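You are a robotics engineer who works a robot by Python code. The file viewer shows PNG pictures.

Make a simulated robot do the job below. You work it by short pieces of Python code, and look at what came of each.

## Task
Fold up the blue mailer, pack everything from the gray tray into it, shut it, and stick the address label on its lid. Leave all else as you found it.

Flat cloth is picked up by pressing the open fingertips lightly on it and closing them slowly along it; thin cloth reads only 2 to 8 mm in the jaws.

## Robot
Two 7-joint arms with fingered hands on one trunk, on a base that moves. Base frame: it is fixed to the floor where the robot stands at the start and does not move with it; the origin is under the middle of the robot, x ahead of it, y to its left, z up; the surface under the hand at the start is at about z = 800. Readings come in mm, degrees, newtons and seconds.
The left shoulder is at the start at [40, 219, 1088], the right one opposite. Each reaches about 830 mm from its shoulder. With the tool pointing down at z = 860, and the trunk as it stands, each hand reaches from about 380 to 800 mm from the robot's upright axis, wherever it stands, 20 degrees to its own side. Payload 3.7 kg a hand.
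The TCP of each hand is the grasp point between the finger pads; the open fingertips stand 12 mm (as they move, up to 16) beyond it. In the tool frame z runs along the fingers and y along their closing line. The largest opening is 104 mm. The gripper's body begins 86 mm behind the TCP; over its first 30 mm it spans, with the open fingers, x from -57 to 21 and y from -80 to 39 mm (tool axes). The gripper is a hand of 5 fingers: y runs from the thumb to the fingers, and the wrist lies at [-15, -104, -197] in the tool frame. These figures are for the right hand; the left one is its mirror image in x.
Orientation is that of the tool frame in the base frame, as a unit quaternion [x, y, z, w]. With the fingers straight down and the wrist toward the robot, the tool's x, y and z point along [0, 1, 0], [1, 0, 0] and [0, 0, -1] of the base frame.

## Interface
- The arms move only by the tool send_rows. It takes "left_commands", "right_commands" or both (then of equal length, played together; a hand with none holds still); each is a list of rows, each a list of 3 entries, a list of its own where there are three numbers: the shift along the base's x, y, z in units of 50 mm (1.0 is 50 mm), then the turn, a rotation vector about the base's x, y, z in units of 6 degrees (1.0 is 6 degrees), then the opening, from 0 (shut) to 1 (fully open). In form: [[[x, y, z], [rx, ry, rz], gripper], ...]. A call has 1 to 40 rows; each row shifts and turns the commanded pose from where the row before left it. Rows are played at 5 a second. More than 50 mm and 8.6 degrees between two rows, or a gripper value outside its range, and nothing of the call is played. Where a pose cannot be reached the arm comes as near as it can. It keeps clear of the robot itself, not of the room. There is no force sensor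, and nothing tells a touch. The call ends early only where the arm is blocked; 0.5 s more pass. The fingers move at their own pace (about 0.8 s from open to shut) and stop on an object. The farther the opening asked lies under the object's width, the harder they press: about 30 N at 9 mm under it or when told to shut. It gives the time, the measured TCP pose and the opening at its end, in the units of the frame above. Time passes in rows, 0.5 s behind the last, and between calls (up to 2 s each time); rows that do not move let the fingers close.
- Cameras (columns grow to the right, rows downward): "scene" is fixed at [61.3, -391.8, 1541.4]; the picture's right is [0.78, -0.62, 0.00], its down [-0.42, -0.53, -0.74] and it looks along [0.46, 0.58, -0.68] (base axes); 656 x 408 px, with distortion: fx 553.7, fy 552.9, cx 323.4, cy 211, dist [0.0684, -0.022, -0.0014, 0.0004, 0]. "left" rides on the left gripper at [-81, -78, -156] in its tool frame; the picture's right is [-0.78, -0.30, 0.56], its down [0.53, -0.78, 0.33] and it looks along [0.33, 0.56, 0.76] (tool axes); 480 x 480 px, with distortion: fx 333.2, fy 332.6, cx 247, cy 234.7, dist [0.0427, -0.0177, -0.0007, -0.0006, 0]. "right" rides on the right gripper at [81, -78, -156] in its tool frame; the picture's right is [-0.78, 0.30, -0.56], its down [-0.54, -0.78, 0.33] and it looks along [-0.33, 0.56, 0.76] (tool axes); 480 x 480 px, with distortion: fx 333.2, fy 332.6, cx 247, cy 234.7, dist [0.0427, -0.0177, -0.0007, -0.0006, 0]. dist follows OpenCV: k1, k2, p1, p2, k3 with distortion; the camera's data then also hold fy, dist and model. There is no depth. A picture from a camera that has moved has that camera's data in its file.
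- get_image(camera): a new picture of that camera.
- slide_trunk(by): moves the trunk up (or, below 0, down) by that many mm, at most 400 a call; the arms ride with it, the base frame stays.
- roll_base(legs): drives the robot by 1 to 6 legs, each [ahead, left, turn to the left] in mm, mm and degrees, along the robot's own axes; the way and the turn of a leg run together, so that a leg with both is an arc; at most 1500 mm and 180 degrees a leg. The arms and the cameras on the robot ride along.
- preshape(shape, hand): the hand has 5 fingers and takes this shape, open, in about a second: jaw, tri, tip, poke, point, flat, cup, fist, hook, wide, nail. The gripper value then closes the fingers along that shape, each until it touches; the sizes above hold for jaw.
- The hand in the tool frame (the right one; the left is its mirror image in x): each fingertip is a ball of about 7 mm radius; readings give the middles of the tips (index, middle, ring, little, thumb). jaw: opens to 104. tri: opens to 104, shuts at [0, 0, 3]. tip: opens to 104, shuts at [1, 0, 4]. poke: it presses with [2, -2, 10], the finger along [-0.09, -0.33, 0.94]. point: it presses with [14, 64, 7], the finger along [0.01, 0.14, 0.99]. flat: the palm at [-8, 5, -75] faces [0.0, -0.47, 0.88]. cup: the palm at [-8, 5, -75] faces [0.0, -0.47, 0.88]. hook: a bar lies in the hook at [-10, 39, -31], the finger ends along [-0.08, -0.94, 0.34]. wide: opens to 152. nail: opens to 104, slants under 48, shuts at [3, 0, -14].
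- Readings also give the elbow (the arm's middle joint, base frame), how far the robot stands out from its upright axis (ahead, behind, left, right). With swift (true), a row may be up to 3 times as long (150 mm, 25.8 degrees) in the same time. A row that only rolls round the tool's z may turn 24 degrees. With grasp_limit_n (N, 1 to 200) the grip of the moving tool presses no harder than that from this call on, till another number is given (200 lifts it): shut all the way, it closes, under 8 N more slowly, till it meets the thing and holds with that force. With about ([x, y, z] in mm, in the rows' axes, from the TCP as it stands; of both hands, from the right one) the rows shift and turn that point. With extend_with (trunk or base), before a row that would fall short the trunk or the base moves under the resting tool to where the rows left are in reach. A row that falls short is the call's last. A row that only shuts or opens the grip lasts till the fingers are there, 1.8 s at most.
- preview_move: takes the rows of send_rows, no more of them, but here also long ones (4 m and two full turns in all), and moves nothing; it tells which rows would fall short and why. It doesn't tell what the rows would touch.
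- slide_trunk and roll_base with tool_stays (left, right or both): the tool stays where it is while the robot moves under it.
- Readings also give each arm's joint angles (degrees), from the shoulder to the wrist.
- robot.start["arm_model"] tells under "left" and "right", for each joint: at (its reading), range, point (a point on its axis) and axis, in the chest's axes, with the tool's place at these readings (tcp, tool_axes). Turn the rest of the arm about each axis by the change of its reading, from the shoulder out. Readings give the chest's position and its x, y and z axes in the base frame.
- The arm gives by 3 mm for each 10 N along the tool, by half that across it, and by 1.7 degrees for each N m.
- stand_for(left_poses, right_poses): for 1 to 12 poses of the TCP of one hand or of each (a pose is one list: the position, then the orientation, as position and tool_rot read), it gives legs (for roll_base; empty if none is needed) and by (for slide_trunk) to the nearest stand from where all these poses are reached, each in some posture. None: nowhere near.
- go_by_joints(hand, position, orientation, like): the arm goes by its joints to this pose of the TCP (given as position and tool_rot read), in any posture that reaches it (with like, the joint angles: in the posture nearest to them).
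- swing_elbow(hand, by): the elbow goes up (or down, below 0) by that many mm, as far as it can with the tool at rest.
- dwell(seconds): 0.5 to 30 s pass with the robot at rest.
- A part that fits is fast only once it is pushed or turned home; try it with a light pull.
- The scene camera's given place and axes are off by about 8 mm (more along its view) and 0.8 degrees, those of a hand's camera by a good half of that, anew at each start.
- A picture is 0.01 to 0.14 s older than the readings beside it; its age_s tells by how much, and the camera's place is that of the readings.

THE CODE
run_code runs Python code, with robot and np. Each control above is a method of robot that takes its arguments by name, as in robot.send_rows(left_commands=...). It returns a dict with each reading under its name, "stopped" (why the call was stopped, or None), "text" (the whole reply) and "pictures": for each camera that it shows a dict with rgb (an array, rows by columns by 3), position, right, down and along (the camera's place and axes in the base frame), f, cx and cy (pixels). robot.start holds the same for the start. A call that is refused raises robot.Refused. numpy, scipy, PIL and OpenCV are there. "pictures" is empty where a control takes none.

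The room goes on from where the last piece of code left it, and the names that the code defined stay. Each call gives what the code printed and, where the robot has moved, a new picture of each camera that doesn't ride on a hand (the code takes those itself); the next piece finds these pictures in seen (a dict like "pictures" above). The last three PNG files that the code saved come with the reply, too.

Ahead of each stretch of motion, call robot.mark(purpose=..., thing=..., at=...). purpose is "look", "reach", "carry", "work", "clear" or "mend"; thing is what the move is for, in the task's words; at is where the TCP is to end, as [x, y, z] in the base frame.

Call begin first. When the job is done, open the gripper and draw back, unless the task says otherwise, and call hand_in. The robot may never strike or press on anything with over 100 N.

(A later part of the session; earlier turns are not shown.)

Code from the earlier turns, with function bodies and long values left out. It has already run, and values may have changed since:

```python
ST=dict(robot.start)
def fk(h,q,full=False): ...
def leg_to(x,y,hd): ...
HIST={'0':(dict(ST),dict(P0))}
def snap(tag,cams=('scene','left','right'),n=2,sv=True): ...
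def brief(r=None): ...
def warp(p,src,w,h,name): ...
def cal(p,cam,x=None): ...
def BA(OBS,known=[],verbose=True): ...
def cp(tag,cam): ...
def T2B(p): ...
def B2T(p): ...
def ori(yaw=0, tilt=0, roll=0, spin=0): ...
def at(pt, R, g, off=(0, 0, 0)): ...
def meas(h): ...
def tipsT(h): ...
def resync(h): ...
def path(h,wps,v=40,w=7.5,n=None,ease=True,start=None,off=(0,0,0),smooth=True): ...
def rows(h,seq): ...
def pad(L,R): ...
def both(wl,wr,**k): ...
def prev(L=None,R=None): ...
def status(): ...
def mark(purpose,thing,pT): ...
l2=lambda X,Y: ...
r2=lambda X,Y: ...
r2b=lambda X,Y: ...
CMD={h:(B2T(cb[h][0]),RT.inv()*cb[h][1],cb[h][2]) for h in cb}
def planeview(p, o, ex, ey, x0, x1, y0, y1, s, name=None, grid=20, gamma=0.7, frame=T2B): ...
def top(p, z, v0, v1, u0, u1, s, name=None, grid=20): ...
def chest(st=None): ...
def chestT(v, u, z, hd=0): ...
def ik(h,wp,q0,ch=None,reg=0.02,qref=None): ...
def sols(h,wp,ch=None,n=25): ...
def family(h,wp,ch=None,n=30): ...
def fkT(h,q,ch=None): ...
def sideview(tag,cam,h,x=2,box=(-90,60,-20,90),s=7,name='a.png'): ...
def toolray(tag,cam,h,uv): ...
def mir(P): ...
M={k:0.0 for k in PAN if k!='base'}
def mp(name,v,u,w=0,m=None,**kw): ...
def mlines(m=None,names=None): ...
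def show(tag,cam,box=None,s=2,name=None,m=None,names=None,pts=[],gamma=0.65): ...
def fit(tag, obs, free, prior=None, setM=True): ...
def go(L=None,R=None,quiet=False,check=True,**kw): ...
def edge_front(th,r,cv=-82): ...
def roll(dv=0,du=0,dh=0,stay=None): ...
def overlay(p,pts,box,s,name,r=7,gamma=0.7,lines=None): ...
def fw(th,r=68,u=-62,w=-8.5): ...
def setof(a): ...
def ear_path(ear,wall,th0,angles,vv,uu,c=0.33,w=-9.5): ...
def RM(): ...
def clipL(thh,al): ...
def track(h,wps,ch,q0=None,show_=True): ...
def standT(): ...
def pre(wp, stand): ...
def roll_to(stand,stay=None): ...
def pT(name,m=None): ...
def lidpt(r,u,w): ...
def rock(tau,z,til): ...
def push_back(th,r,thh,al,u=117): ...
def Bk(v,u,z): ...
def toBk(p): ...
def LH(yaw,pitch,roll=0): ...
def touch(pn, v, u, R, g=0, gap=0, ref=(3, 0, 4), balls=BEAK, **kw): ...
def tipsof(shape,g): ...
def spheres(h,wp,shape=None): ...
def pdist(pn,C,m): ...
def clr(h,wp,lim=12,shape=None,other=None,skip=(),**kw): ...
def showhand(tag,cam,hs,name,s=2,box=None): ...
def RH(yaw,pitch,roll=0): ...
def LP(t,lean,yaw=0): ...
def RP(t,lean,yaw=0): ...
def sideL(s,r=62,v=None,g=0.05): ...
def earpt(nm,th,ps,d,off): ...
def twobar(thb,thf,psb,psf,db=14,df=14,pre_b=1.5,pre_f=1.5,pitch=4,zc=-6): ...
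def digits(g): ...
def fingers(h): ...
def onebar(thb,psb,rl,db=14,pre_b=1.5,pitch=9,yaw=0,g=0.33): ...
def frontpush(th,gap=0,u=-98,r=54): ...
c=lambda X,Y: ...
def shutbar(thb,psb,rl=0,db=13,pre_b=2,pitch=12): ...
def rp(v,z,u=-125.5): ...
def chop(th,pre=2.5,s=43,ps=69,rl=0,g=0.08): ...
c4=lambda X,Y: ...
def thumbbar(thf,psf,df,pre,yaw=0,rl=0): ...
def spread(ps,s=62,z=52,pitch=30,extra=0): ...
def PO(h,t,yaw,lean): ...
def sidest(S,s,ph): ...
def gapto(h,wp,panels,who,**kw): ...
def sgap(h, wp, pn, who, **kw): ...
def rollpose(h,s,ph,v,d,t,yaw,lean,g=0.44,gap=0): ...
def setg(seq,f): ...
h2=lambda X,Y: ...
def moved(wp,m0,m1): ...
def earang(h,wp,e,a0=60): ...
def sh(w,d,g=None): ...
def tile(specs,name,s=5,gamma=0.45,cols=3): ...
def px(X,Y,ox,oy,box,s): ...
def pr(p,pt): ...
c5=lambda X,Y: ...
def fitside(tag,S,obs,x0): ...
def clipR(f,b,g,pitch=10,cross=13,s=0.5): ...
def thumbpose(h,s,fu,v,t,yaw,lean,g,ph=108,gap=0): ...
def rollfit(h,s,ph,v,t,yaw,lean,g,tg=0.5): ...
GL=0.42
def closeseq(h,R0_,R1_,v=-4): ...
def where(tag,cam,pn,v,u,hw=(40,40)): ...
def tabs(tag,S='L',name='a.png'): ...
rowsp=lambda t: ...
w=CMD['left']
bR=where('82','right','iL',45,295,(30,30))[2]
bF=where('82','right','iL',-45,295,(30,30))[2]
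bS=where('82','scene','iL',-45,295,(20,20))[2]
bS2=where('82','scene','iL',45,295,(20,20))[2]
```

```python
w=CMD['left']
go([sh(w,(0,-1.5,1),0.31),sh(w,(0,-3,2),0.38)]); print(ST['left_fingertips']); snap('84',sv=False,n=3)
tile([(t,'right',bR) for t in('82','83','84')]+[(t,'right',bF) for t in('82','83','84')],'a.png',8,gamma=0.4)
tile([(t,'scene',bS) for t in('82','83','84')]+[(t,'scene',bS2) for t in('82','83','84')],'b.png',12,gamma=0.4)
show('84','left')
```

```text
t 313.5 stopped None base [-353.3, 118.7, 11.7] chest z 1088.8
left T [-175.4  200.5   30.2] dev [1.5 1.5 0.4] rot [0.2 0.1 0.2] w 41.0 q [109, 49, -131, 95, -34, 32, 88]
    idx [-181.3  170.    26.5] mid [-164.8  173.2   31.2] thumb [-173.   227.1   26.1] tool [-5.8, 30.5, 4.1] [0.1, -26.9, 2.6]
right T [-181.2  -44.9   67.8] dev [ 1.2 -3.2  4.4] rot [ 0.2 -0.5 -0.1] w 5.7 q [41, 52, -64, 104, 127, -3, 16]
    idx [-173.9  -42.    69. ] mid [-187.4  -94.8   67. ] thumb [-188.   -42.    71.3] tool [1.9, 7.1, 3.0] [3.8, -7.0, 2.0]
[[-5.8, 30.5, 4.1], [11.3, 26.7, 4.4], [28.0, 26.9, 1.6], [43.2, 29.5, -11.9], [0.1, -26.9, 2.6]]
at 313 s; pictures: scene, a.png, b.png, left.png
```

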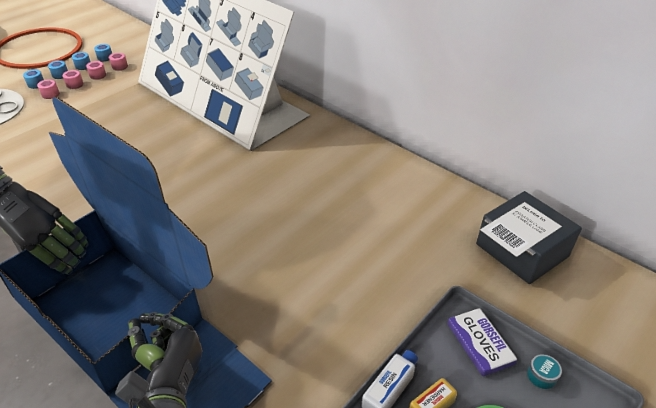

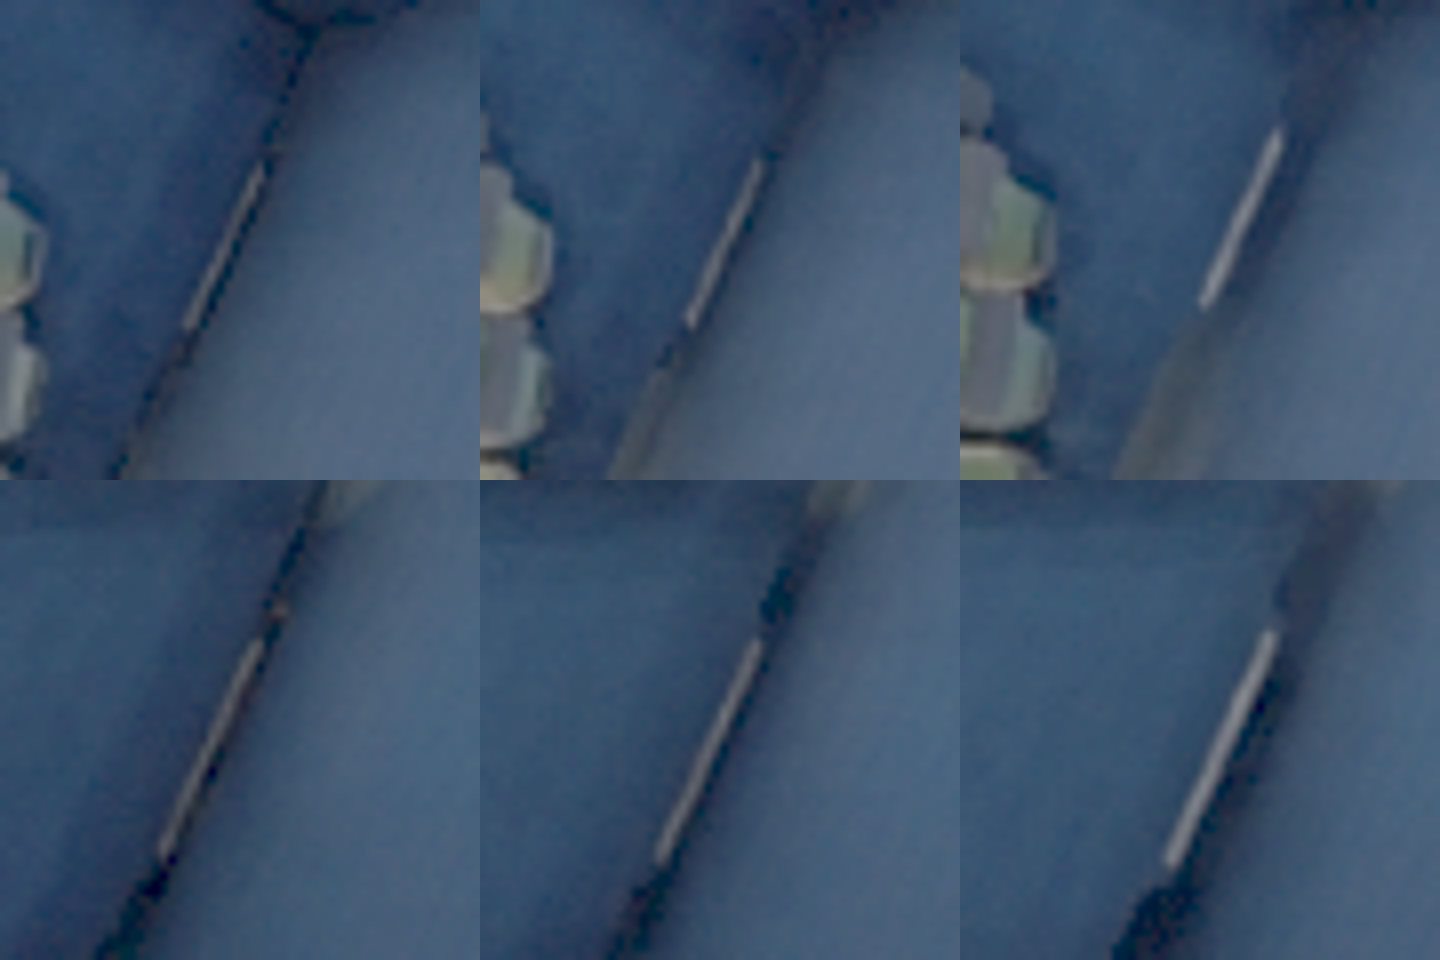

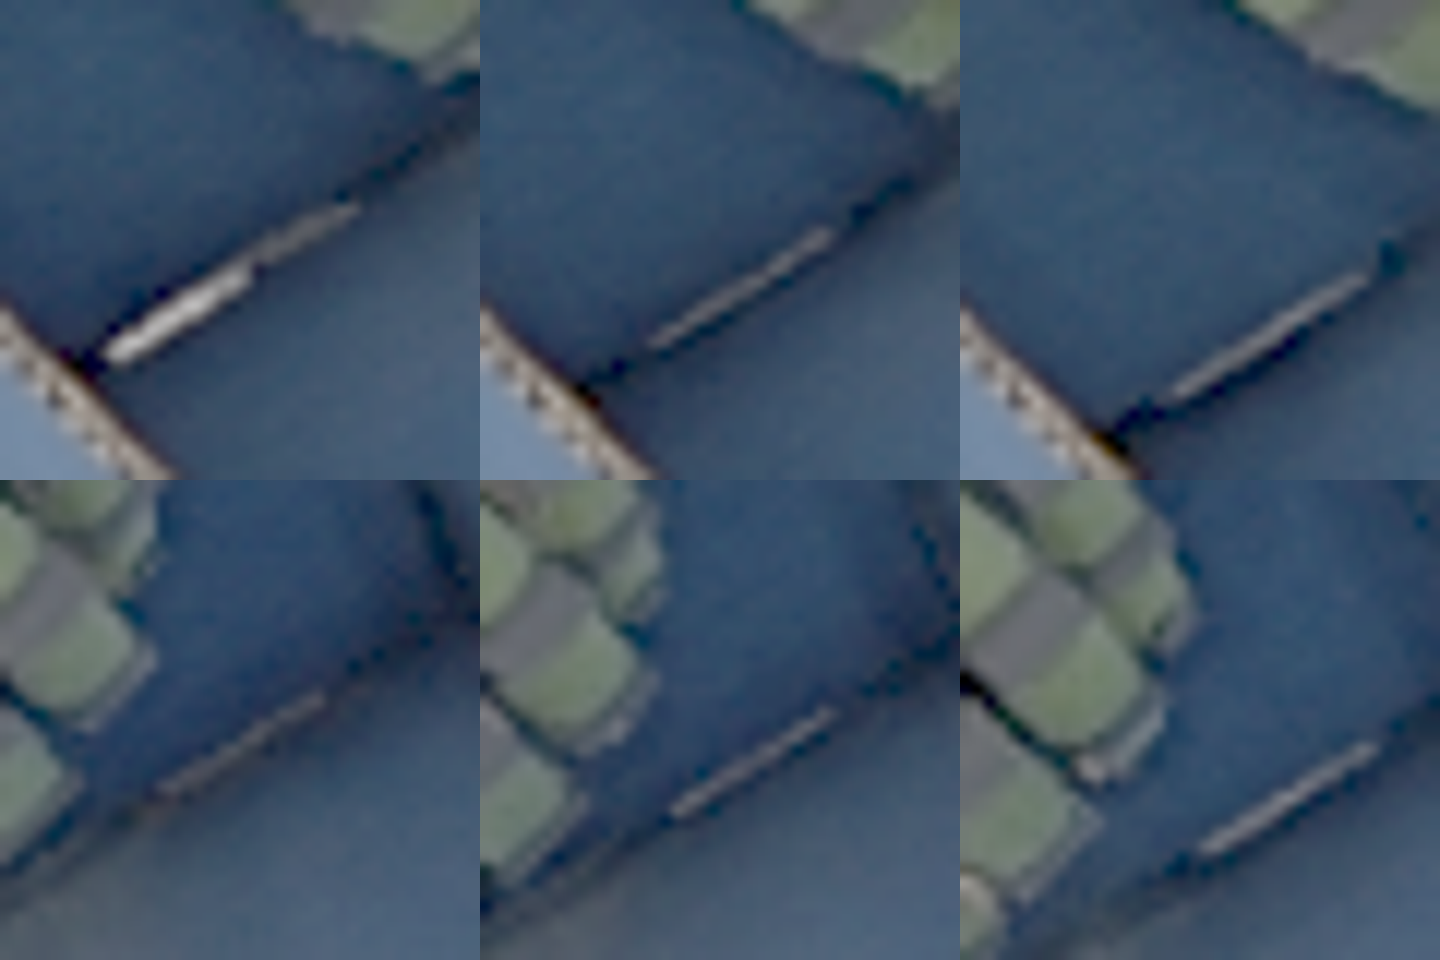

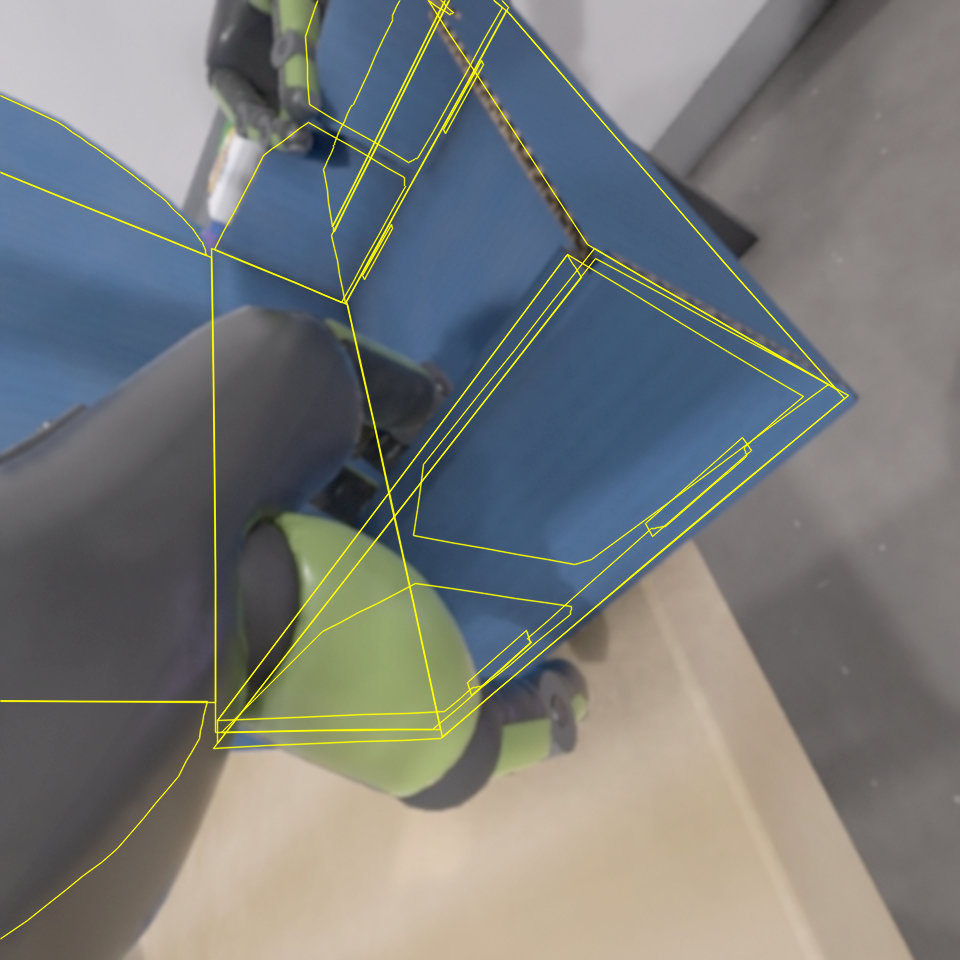

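```python
w=CMD['left']; r=CMD['right']
go([sh(w,(0,-4,5)),sh(w,(0,-8,10)),sh(w,(0,-8,10)),sh(w,(0,-8,10))],[r,r,sh(r,(0,-1.5,2.5)),sh(r,(0,-2.5,4.5))])
snap('85',sv=False,n=3)
def corners(tags,name='a.png'):
    tile([where(t,'left','tL',-83,213,(30,30)) for t in tags]+[where(t,'right','tL',83,213,(30,30)) for t in tags]+[where(t,'right','tL',-83,213,(30,30)) for t in tags],name,7,gamma=0.5,cols=len(tags))
corners(['84','85'])
show('85','scene',(0,100,400,408),3,'scene.png'); show('85','right')
```

```text
t 315.4 stopped None base [-353.3, 118.7, 11.7] chest z 1089.7
left T [-178.2  192.4   42.6] dev [-1.3  1.4  2.8] rot [0.2 0.1 0.2] w 40.9 q [108, 50, -127, 97, -40, 33, 94]
    idx [-184.1  165.9   38.1] mid [-167.6  165.1   43.6] thumb [-174.8  220.6   38.2] tool [-6.1, 26.5, 4.5] [1.0, -28.6, 3.1]
right T [-180.4  -45.2   70. ] dev [ 2.  -0.9  2.1] rot [ 0.2 -0.2 -0. ] w 5.8 q [40, 52, -63, 104, 127, -4, 17]
    idx [-173.2  -43.    69.7] mid [-186.6  -95.1   69.2] thumb [-188.9  -42.1   73. ] tool [0.3, 7.1, 2.5] [3.2, -8.6, 2.2]
at 315 s; pictures: scene, a.png, scene.png, right.png
```

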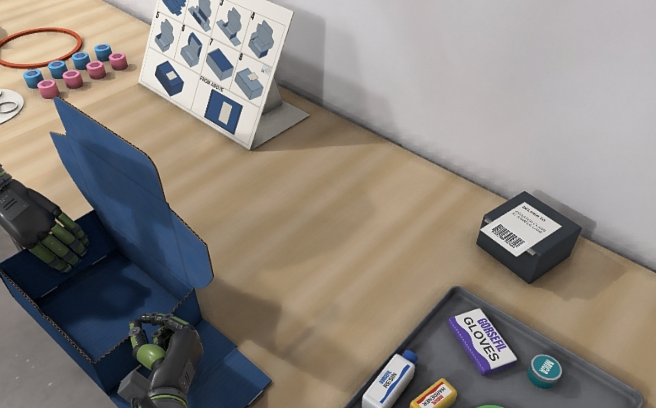

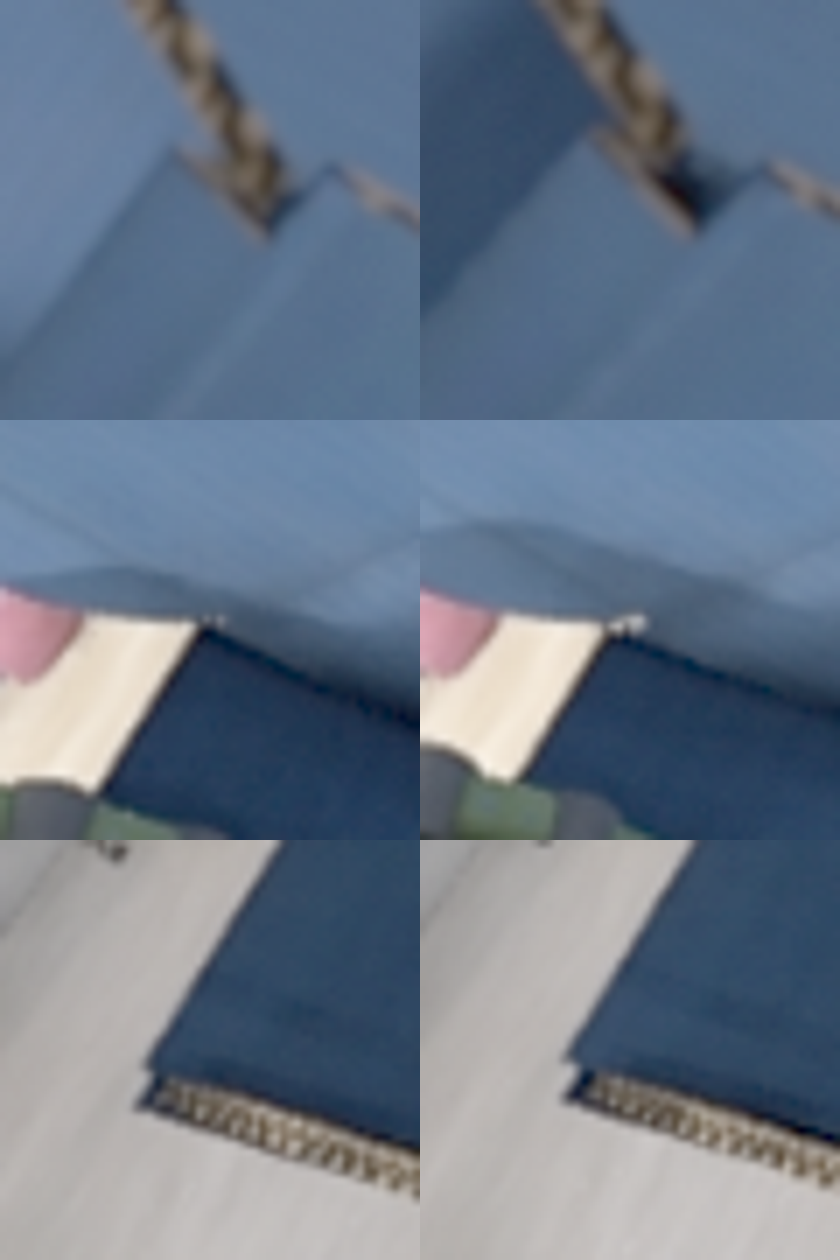

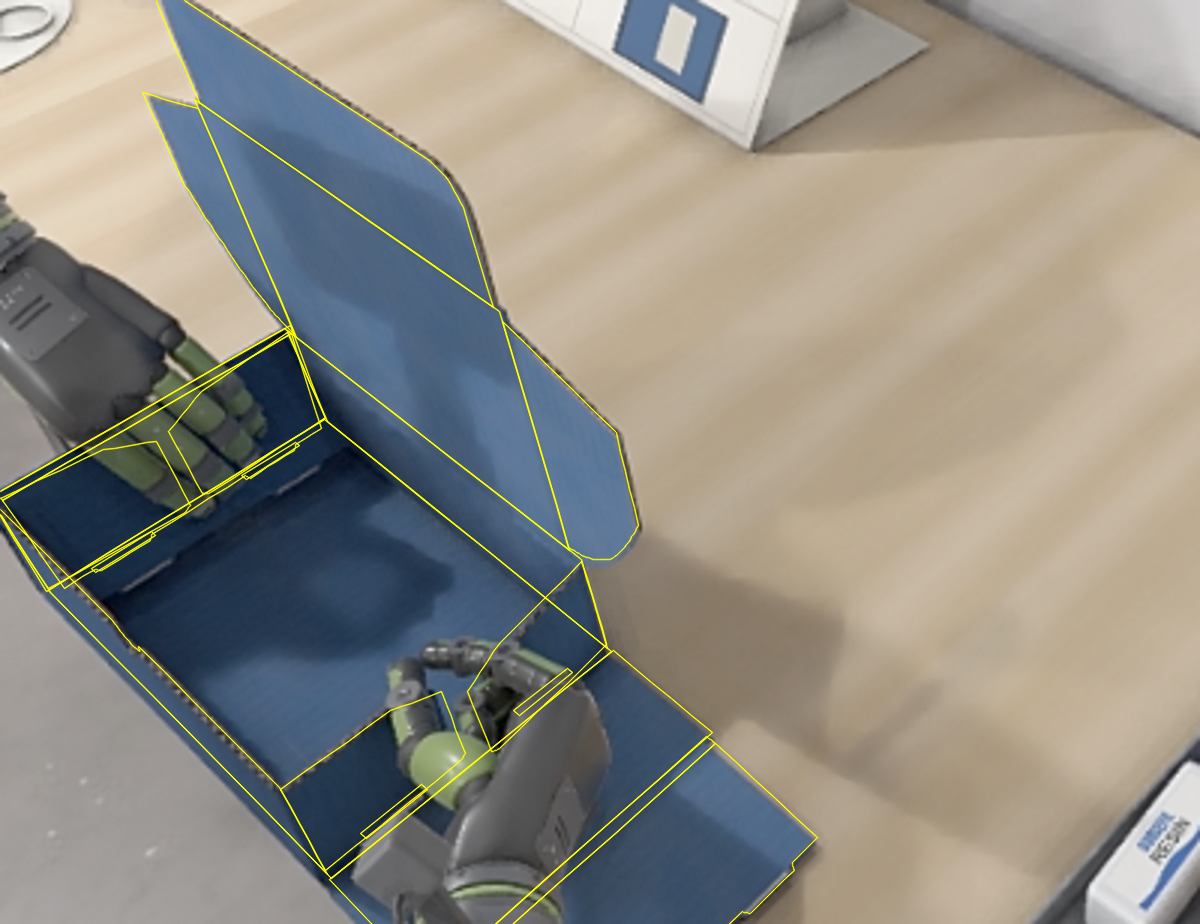

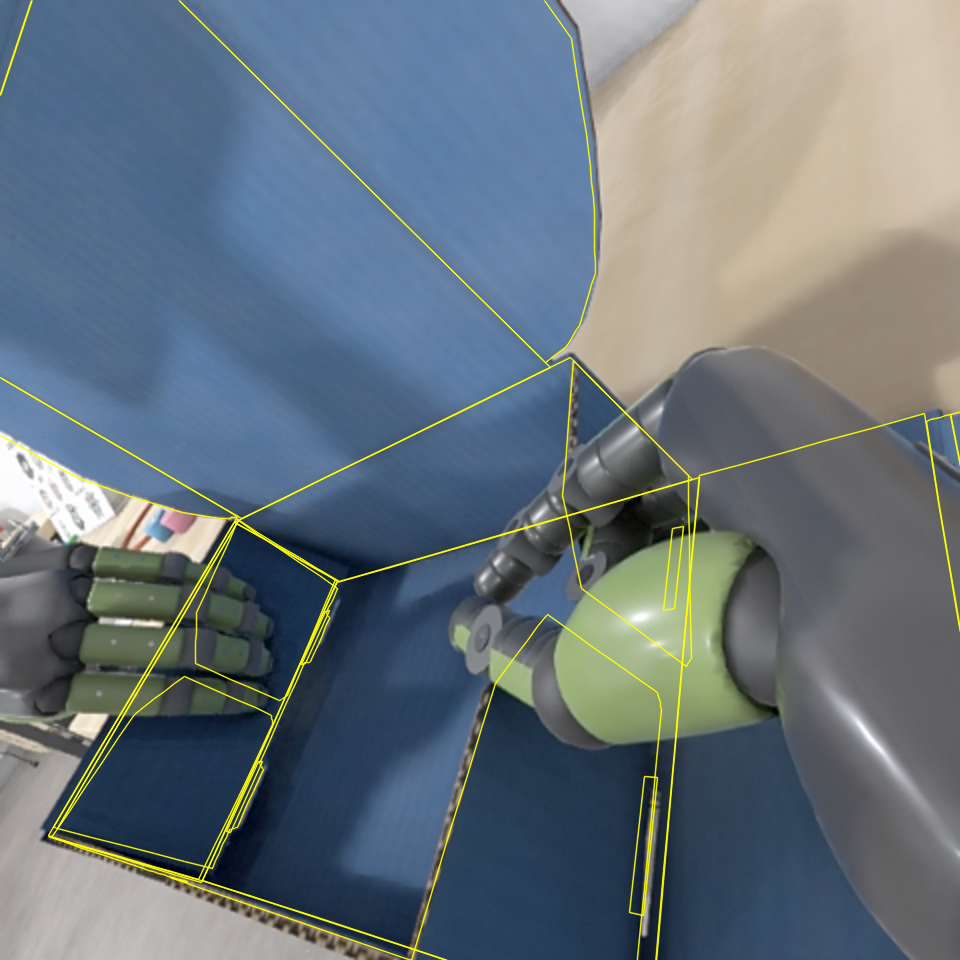

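```python
r=CMD['right']
go(None,[sh(r,(0,-0.5,2))],quiet=True)
snap('86',sv=False,n=2)
w=CMD['left']; b0=toBk(w[0]); print(np.round(b0,1))
T=[(120.5,37,0.31),(123,35,0.24),(125.5,33.5,0.17),(127.5,32,0.10),(129,30.5,0.03),(129.3,29,0),(129.3,28,0)]
go([(Bk(b0[0],u,z),w[1],g) for u,z,g in T],grasp_limit_n=9); print(ST['left_fingertips'])
snap('87',sv=False,n=3)
corners(['85','86','87'],'c.png')
tile([where(t,'right','iL',45,295,(30,30)) for t in('82','87')]+[where(t,'right','iL',-45,295,(30,30)) for t in('82','87')]+[where(t,'scene','iL',45,295,(30,30)) for t in('82','87')]+[where(t,'scene','iL',-45,295,(30,30)) for t in('82','87')],'a.png',6,gamma=0.4,cols=4)
show('87','scene',(0,100,400,408),3,'scene.png')
```

```text
[ -0.5 118.2  39.8]
t 317.8 stopped None base [-353.3, 118.7, 11.7] chest z 1089.7
left T [-178.3  202.5   30.5] dev [-1.6  0.4  2.5] rot [0.2 0.1 0.2] w 25.6 q [106, 51, -127, 96, -39, 33, 92]
    idx [-184.4  185.4   26.6] mid [-167.9  182.9   32. ] thumb [-178.9  212.6   29.3] tool [-6.4, 17.1, 3.2] [-1.2, -10.1, 0.2]
right T [-181.1  -47.5   69.8] dev [ 1.3 -2.7 -0.1] rot [ 0.2 -0.2 -0. ] w 5.7 q [40, 52, -63, 104, 127, -4, 17]
    idx [-173.1  -44.4   70.3] mid [-187.3  -97.4   69. ] thumb [-189.6  -44.4   72.8] tool [1.3, 7.9, 3.3] [3.2, -8.6, 2.2]
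[[-6.4, 17.1, 3.2], [11.0, 19.0, 3.2], [27.5, 16.8, 0.3], [43.0, 19.0, -12.1], [-1.2, -10.1, 0.2]]
at 318 s; pictures: scene, c.png, a.png, scene.png
```

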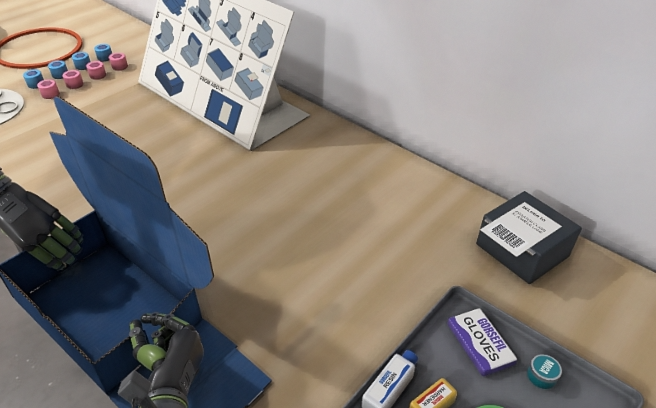

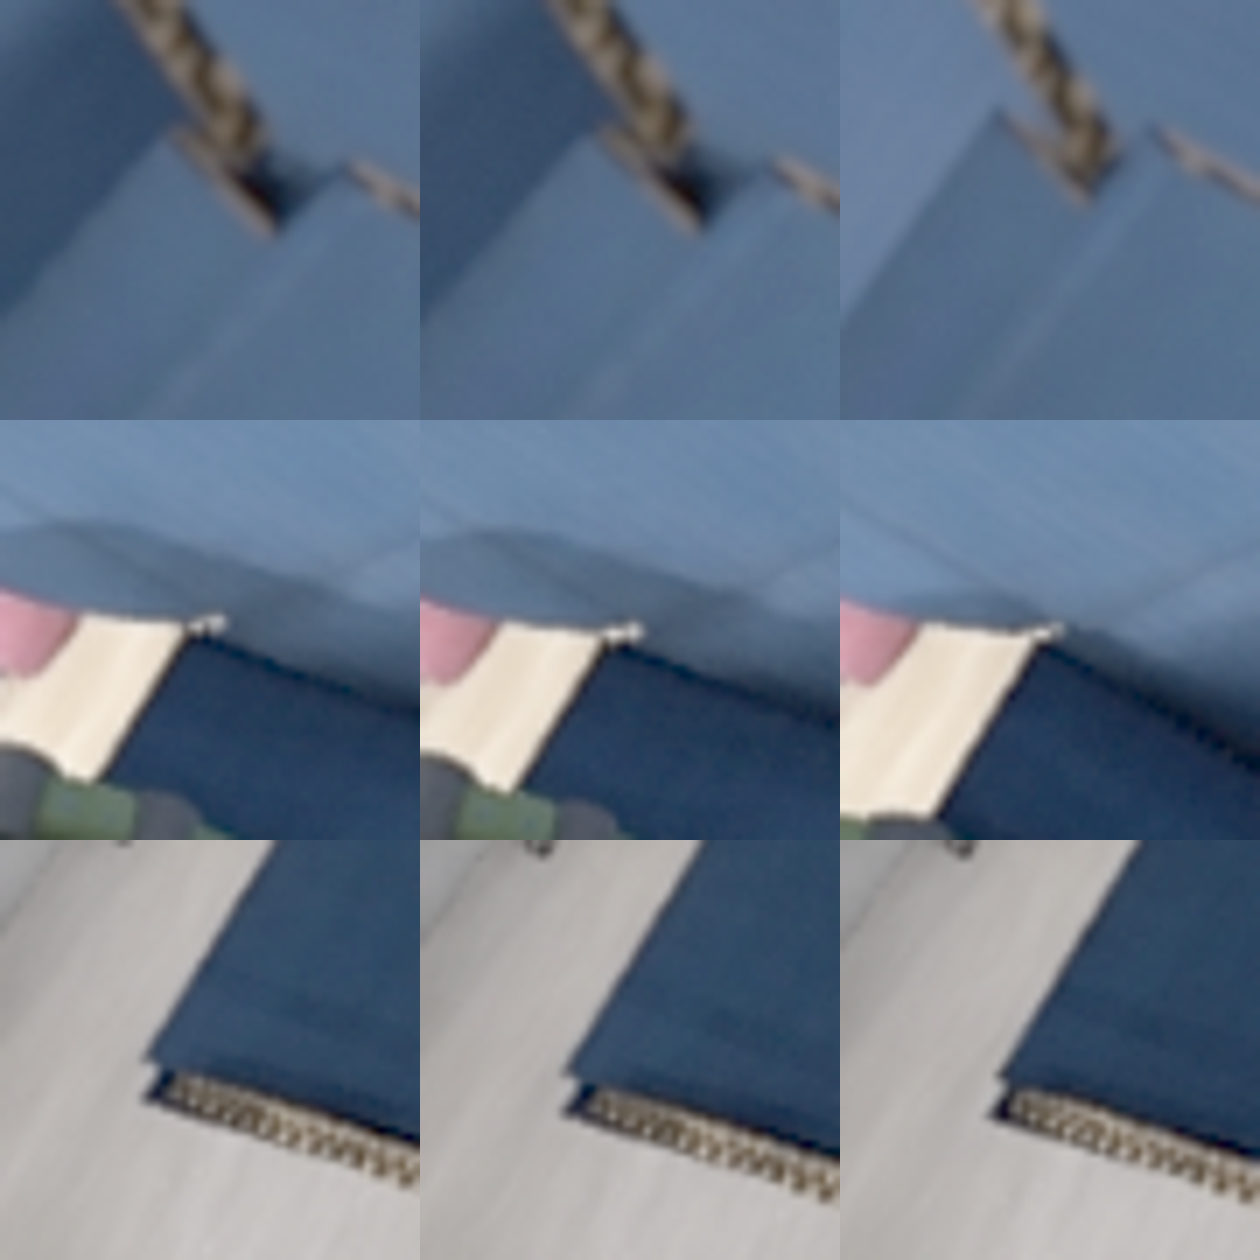

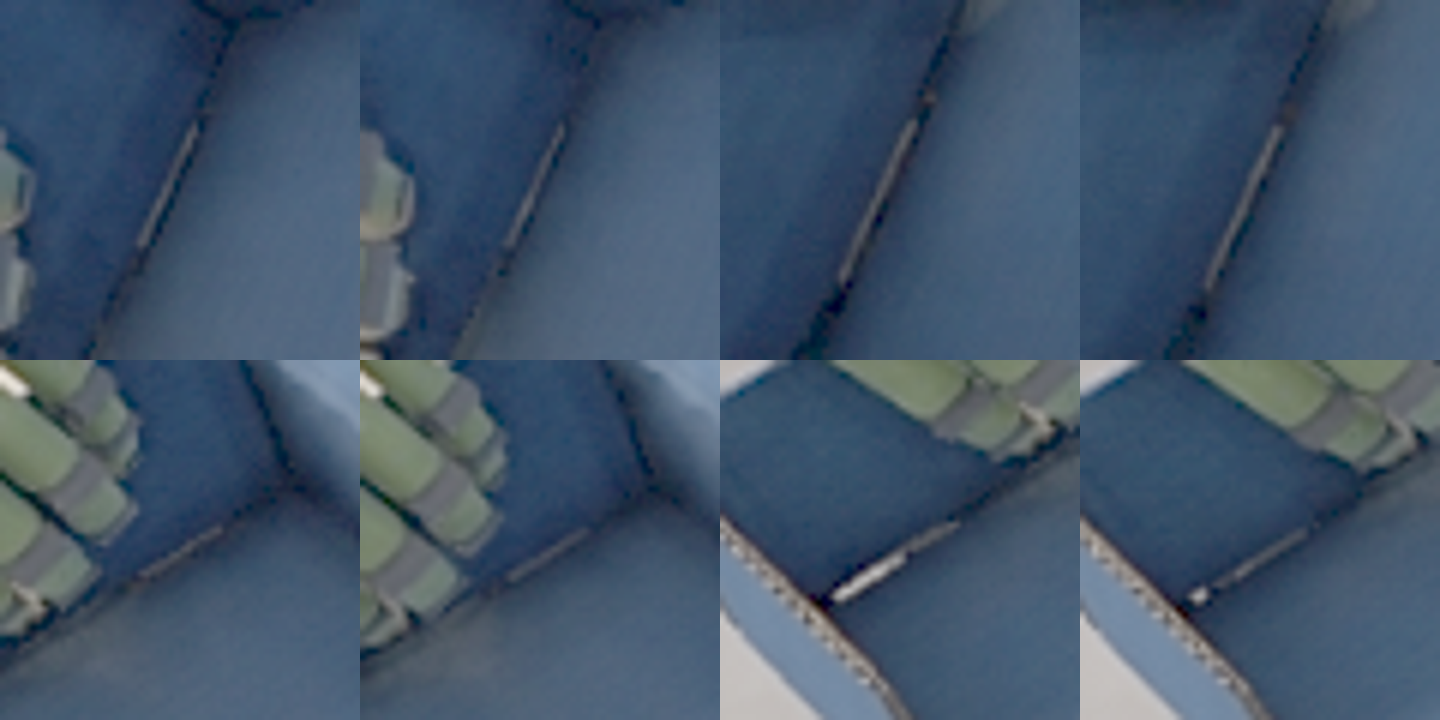

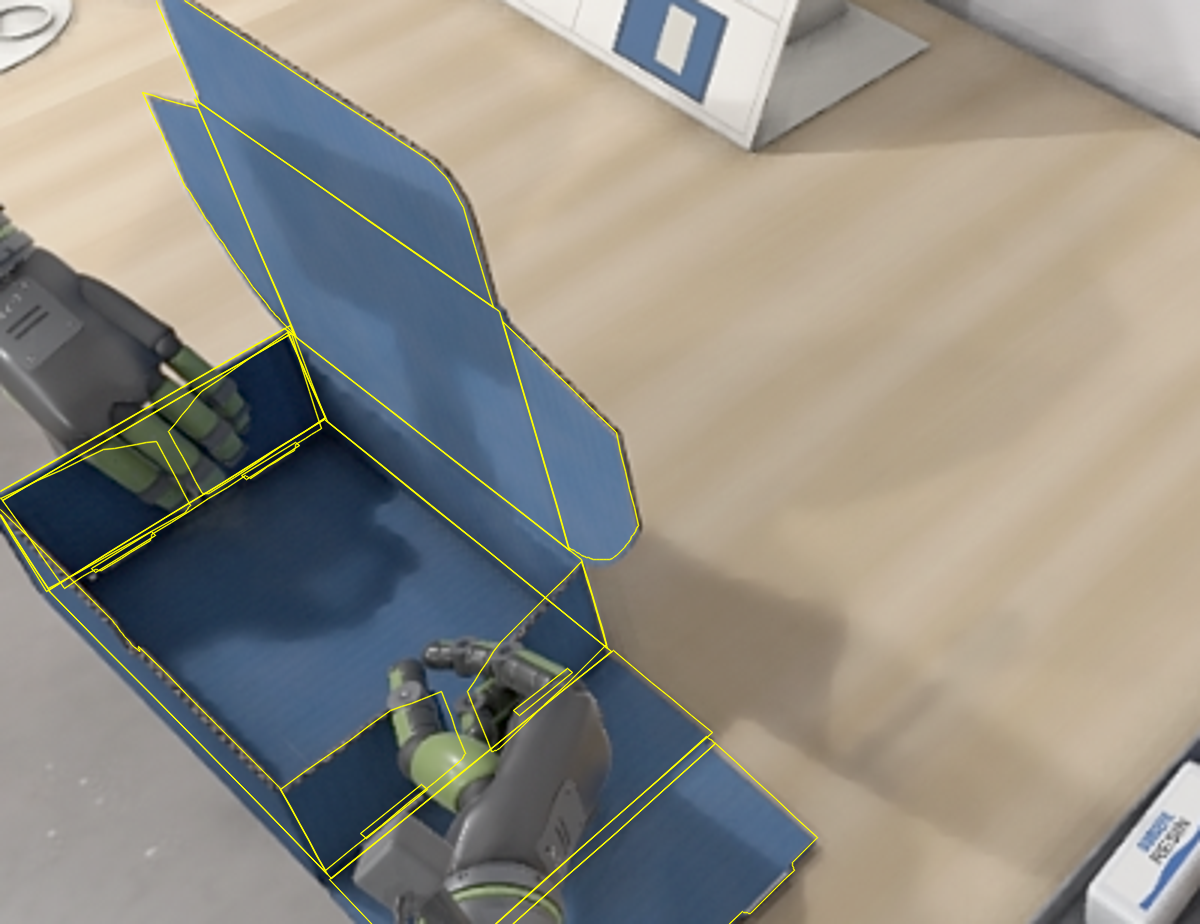

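```python
print(sorted(HIST,key=lambda s:(len(s),s)))
tile([('85','right',(430,185,480,235)),('77','right',(425,160,475,210)),('66','right',(270,155,320,205)),('72','right',(210,195,260,245)),('69','right',(210,205,260,255)),('87','scene',(215,320,265,370))],'a.png',9,gamma=0.6)
```

```text
['0', '1', '2', '3', '4', '5', '6', '7', '8', '9', '10', '11', '12', '13', '14', '15', '16', '17', '18', '19', '20', '21', '22', '23', '24', '25', '26', '27', '28', '29', '30', '31', '32', '33', '34', '35', '36', '37', '38', '39', '40', '41', '42', '43', '44', '45', '46', '47', '48', '49', '50', '51', '52', '53', '54', '55', '56', '57', '58', '59', '60', '61', '62', '63', '64', '65', '66', '67', '68', '69', '70', '71', '72', '73', '74', '75', '76', '77', '78', '79', '80', '81', '82', '83', '84', '85', '86', '87']
at 318 s; pictures: a.png
```

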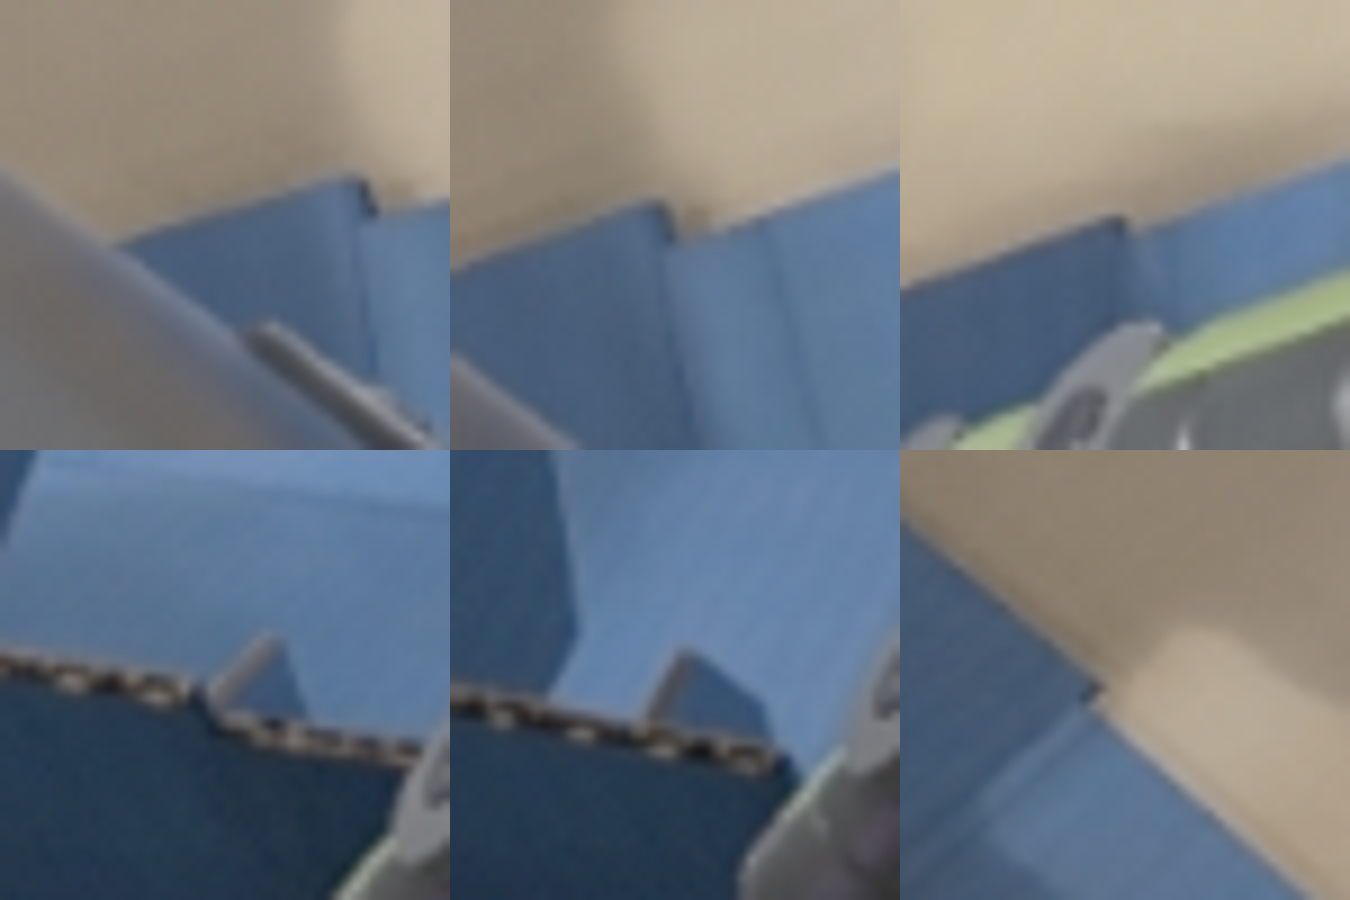

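```python
M.update(du=72.8)
LA3=thumbpose('left',87,192,-4,29,10,27,GL,104,gap=1)[0]
LB=[rollfit('left',90,ph,-6,t,yaw,lean,GL)[0] for ph,t,yaw,lean in[(118,20,6,23),(132,14,3,20)]]
w=CMD['left']; r=CMD['right']
a=[(Bk(-1,125,33),w[1],0.2),(Bk(-1,119,40),w[1],0.36)]
b=path('left',[sh(LB[1],(0,2,0)),sh(LB[0],(0,2,0)),LA3],start=a[-1],v=14,w=6)
rr=[r]*(len(a+b)-2)+[sh(r,(0,0,1.2)),sh(r,(0,0,2.2))]
mark('mend','left side wall of the blue mailer',LA3[0])
ok=go(a+b,rr)
M.update(sidest('L',87,104))
snap('88',sv=False,n=3)
show('88','scene',(0,100,400,408),3,'scene.png'); show('88','left'); show('88','right')
```

```text
t 321.1 stopped None base [-353.3, 118.7, 11.7] chest z 1089.7
left T [-183.4  192.6   76.2] dev [0.1 0.9 1.4] rot [ 0.2 -0.2  0.2] w 35.5 q [86, 66, -103, 101, -20, 31, 65]
    idx [-189.1  164.9   82.3] mid [-173.3  172.4   88.4] thumb [-180.4  214.1   63.5] tool [-6.3, 28.0, 3.9] [0.0, -25.0, 2.5]
right T [-181.8  -45.8   72.4] dev [ 0.6 -1.1  0.3] rot [ 0.  -0.1 -0.1] w 6.1 q [41, 52, -64, 105, 127, -3, 17]
    idx [-172.7  -42.3   72.3] mid [-188.   -95.7   71.7] thumb [-190.9  -41.5   74.4] tool [0.8, 8.9, 3.8] [2.4, -9.3, 3.6]
at 321 s; pictures: scene, scene.png, left.png, right.png
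```

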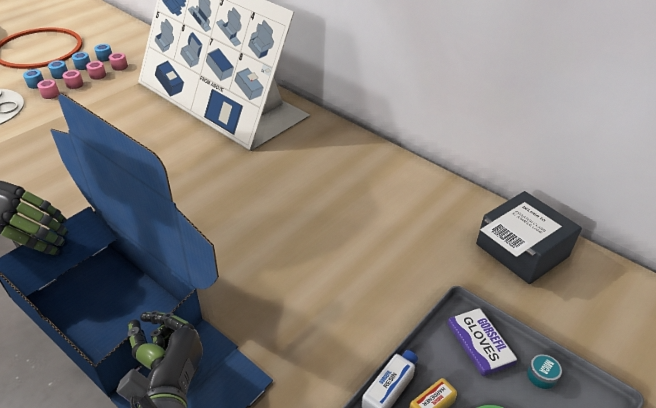

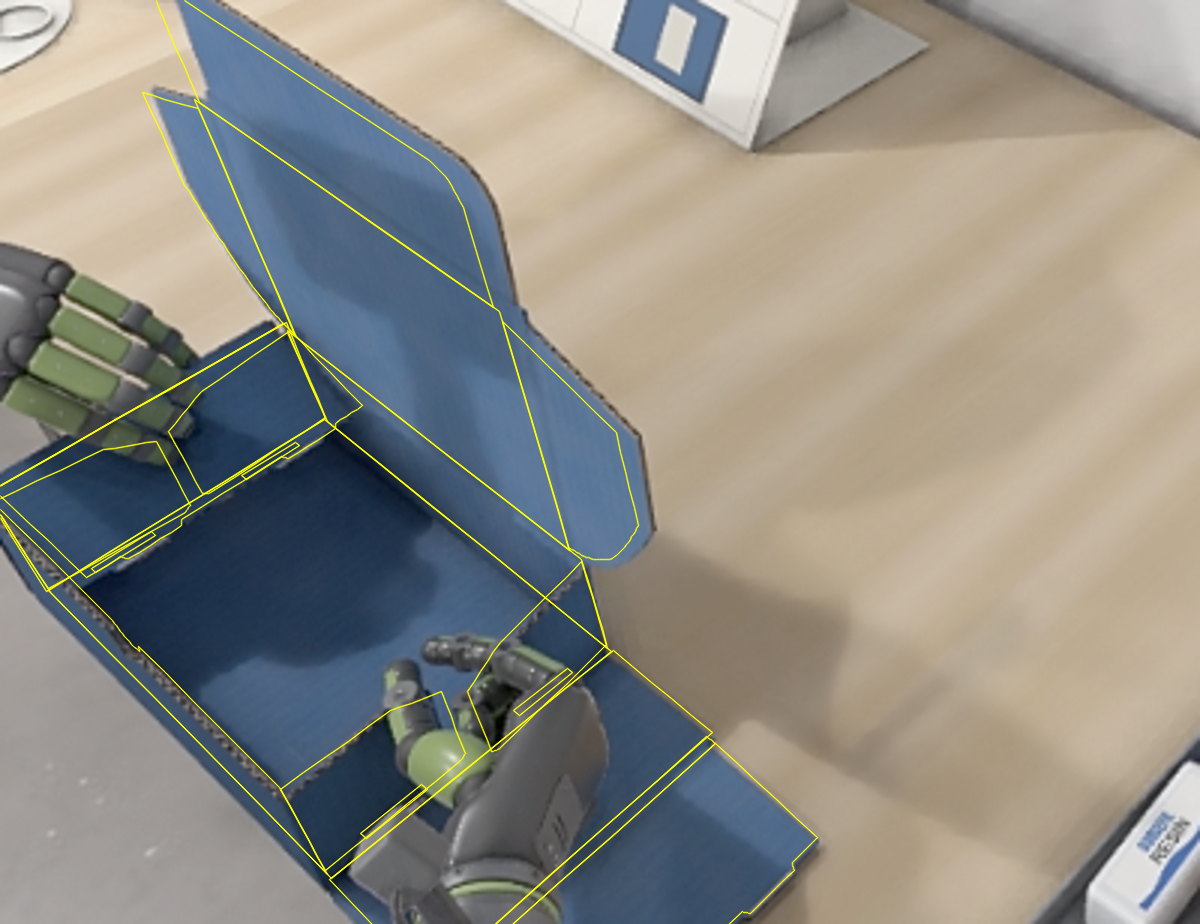

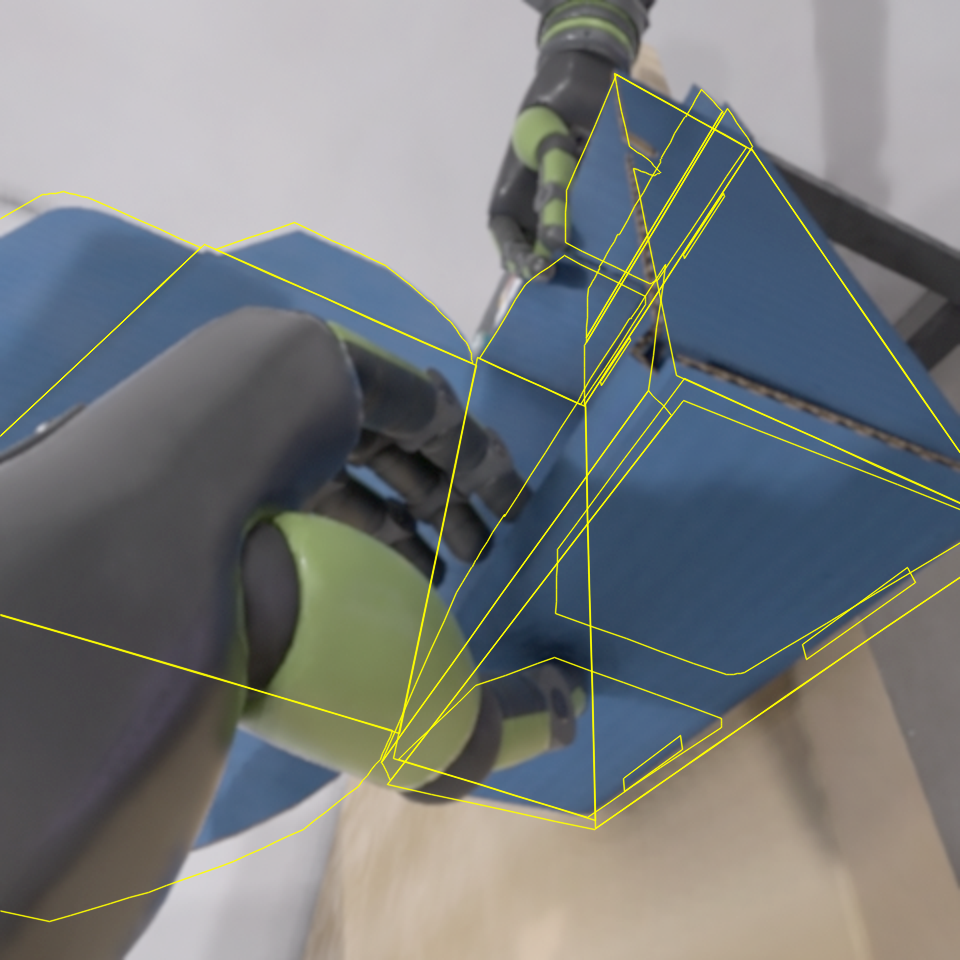

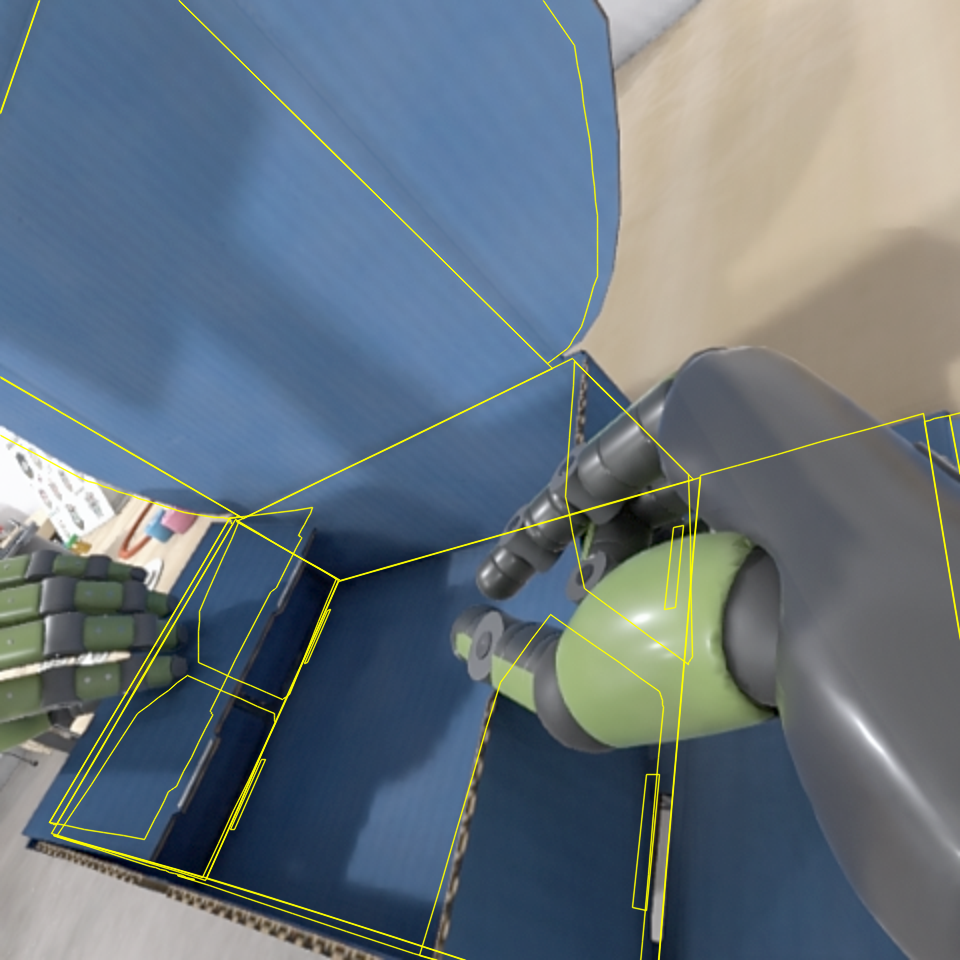

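```python
w=CMD['left']
ok=go([sh(w,(0,-1,-3),0.52),sh(w,(0,-2,-4),0.52)])
snap('89',sv=False,n=3)
show('89','scene',(0,100,400,408),3,'scene.png'); show('89','left'); show('89','right')
```

```text
t 322.1 stopped None base [-353.3, 118.7, 11.7] chest z 1089.7
left T [-183.   190.6   73.9] dev [0.5 0.9 3.1] rot [ 0.2 -0.2  0.2] w 54.3 q [85, 65, -103, 101, -20, 30, 64]
    idx [-188.6  157.2   82.9] mid [-174.3  159.5   90.1] thumb [-179.1  223.    55.7] tool [-5.7, 34.3, 4.0] [-0.1, -37.3, 2.8]
right T [-181.8  -45.9   72.4] dev [ 0.6 -1.2  0.3] rot [ 0.  -0.1 -0.1] w 6.1 q [41, 52, -64, 104, 127, -3, 17]
    idx [-172.8  -42.4   72.3] mid [-188.   -95.8   71.7] thumb [-190.9  -41.6   74.4] tool [0.8, 8.9, 3.8] [2.4, -9.3, 3.6]
at 322 s; pictures: scene, scene.png, left.png, right.png
```

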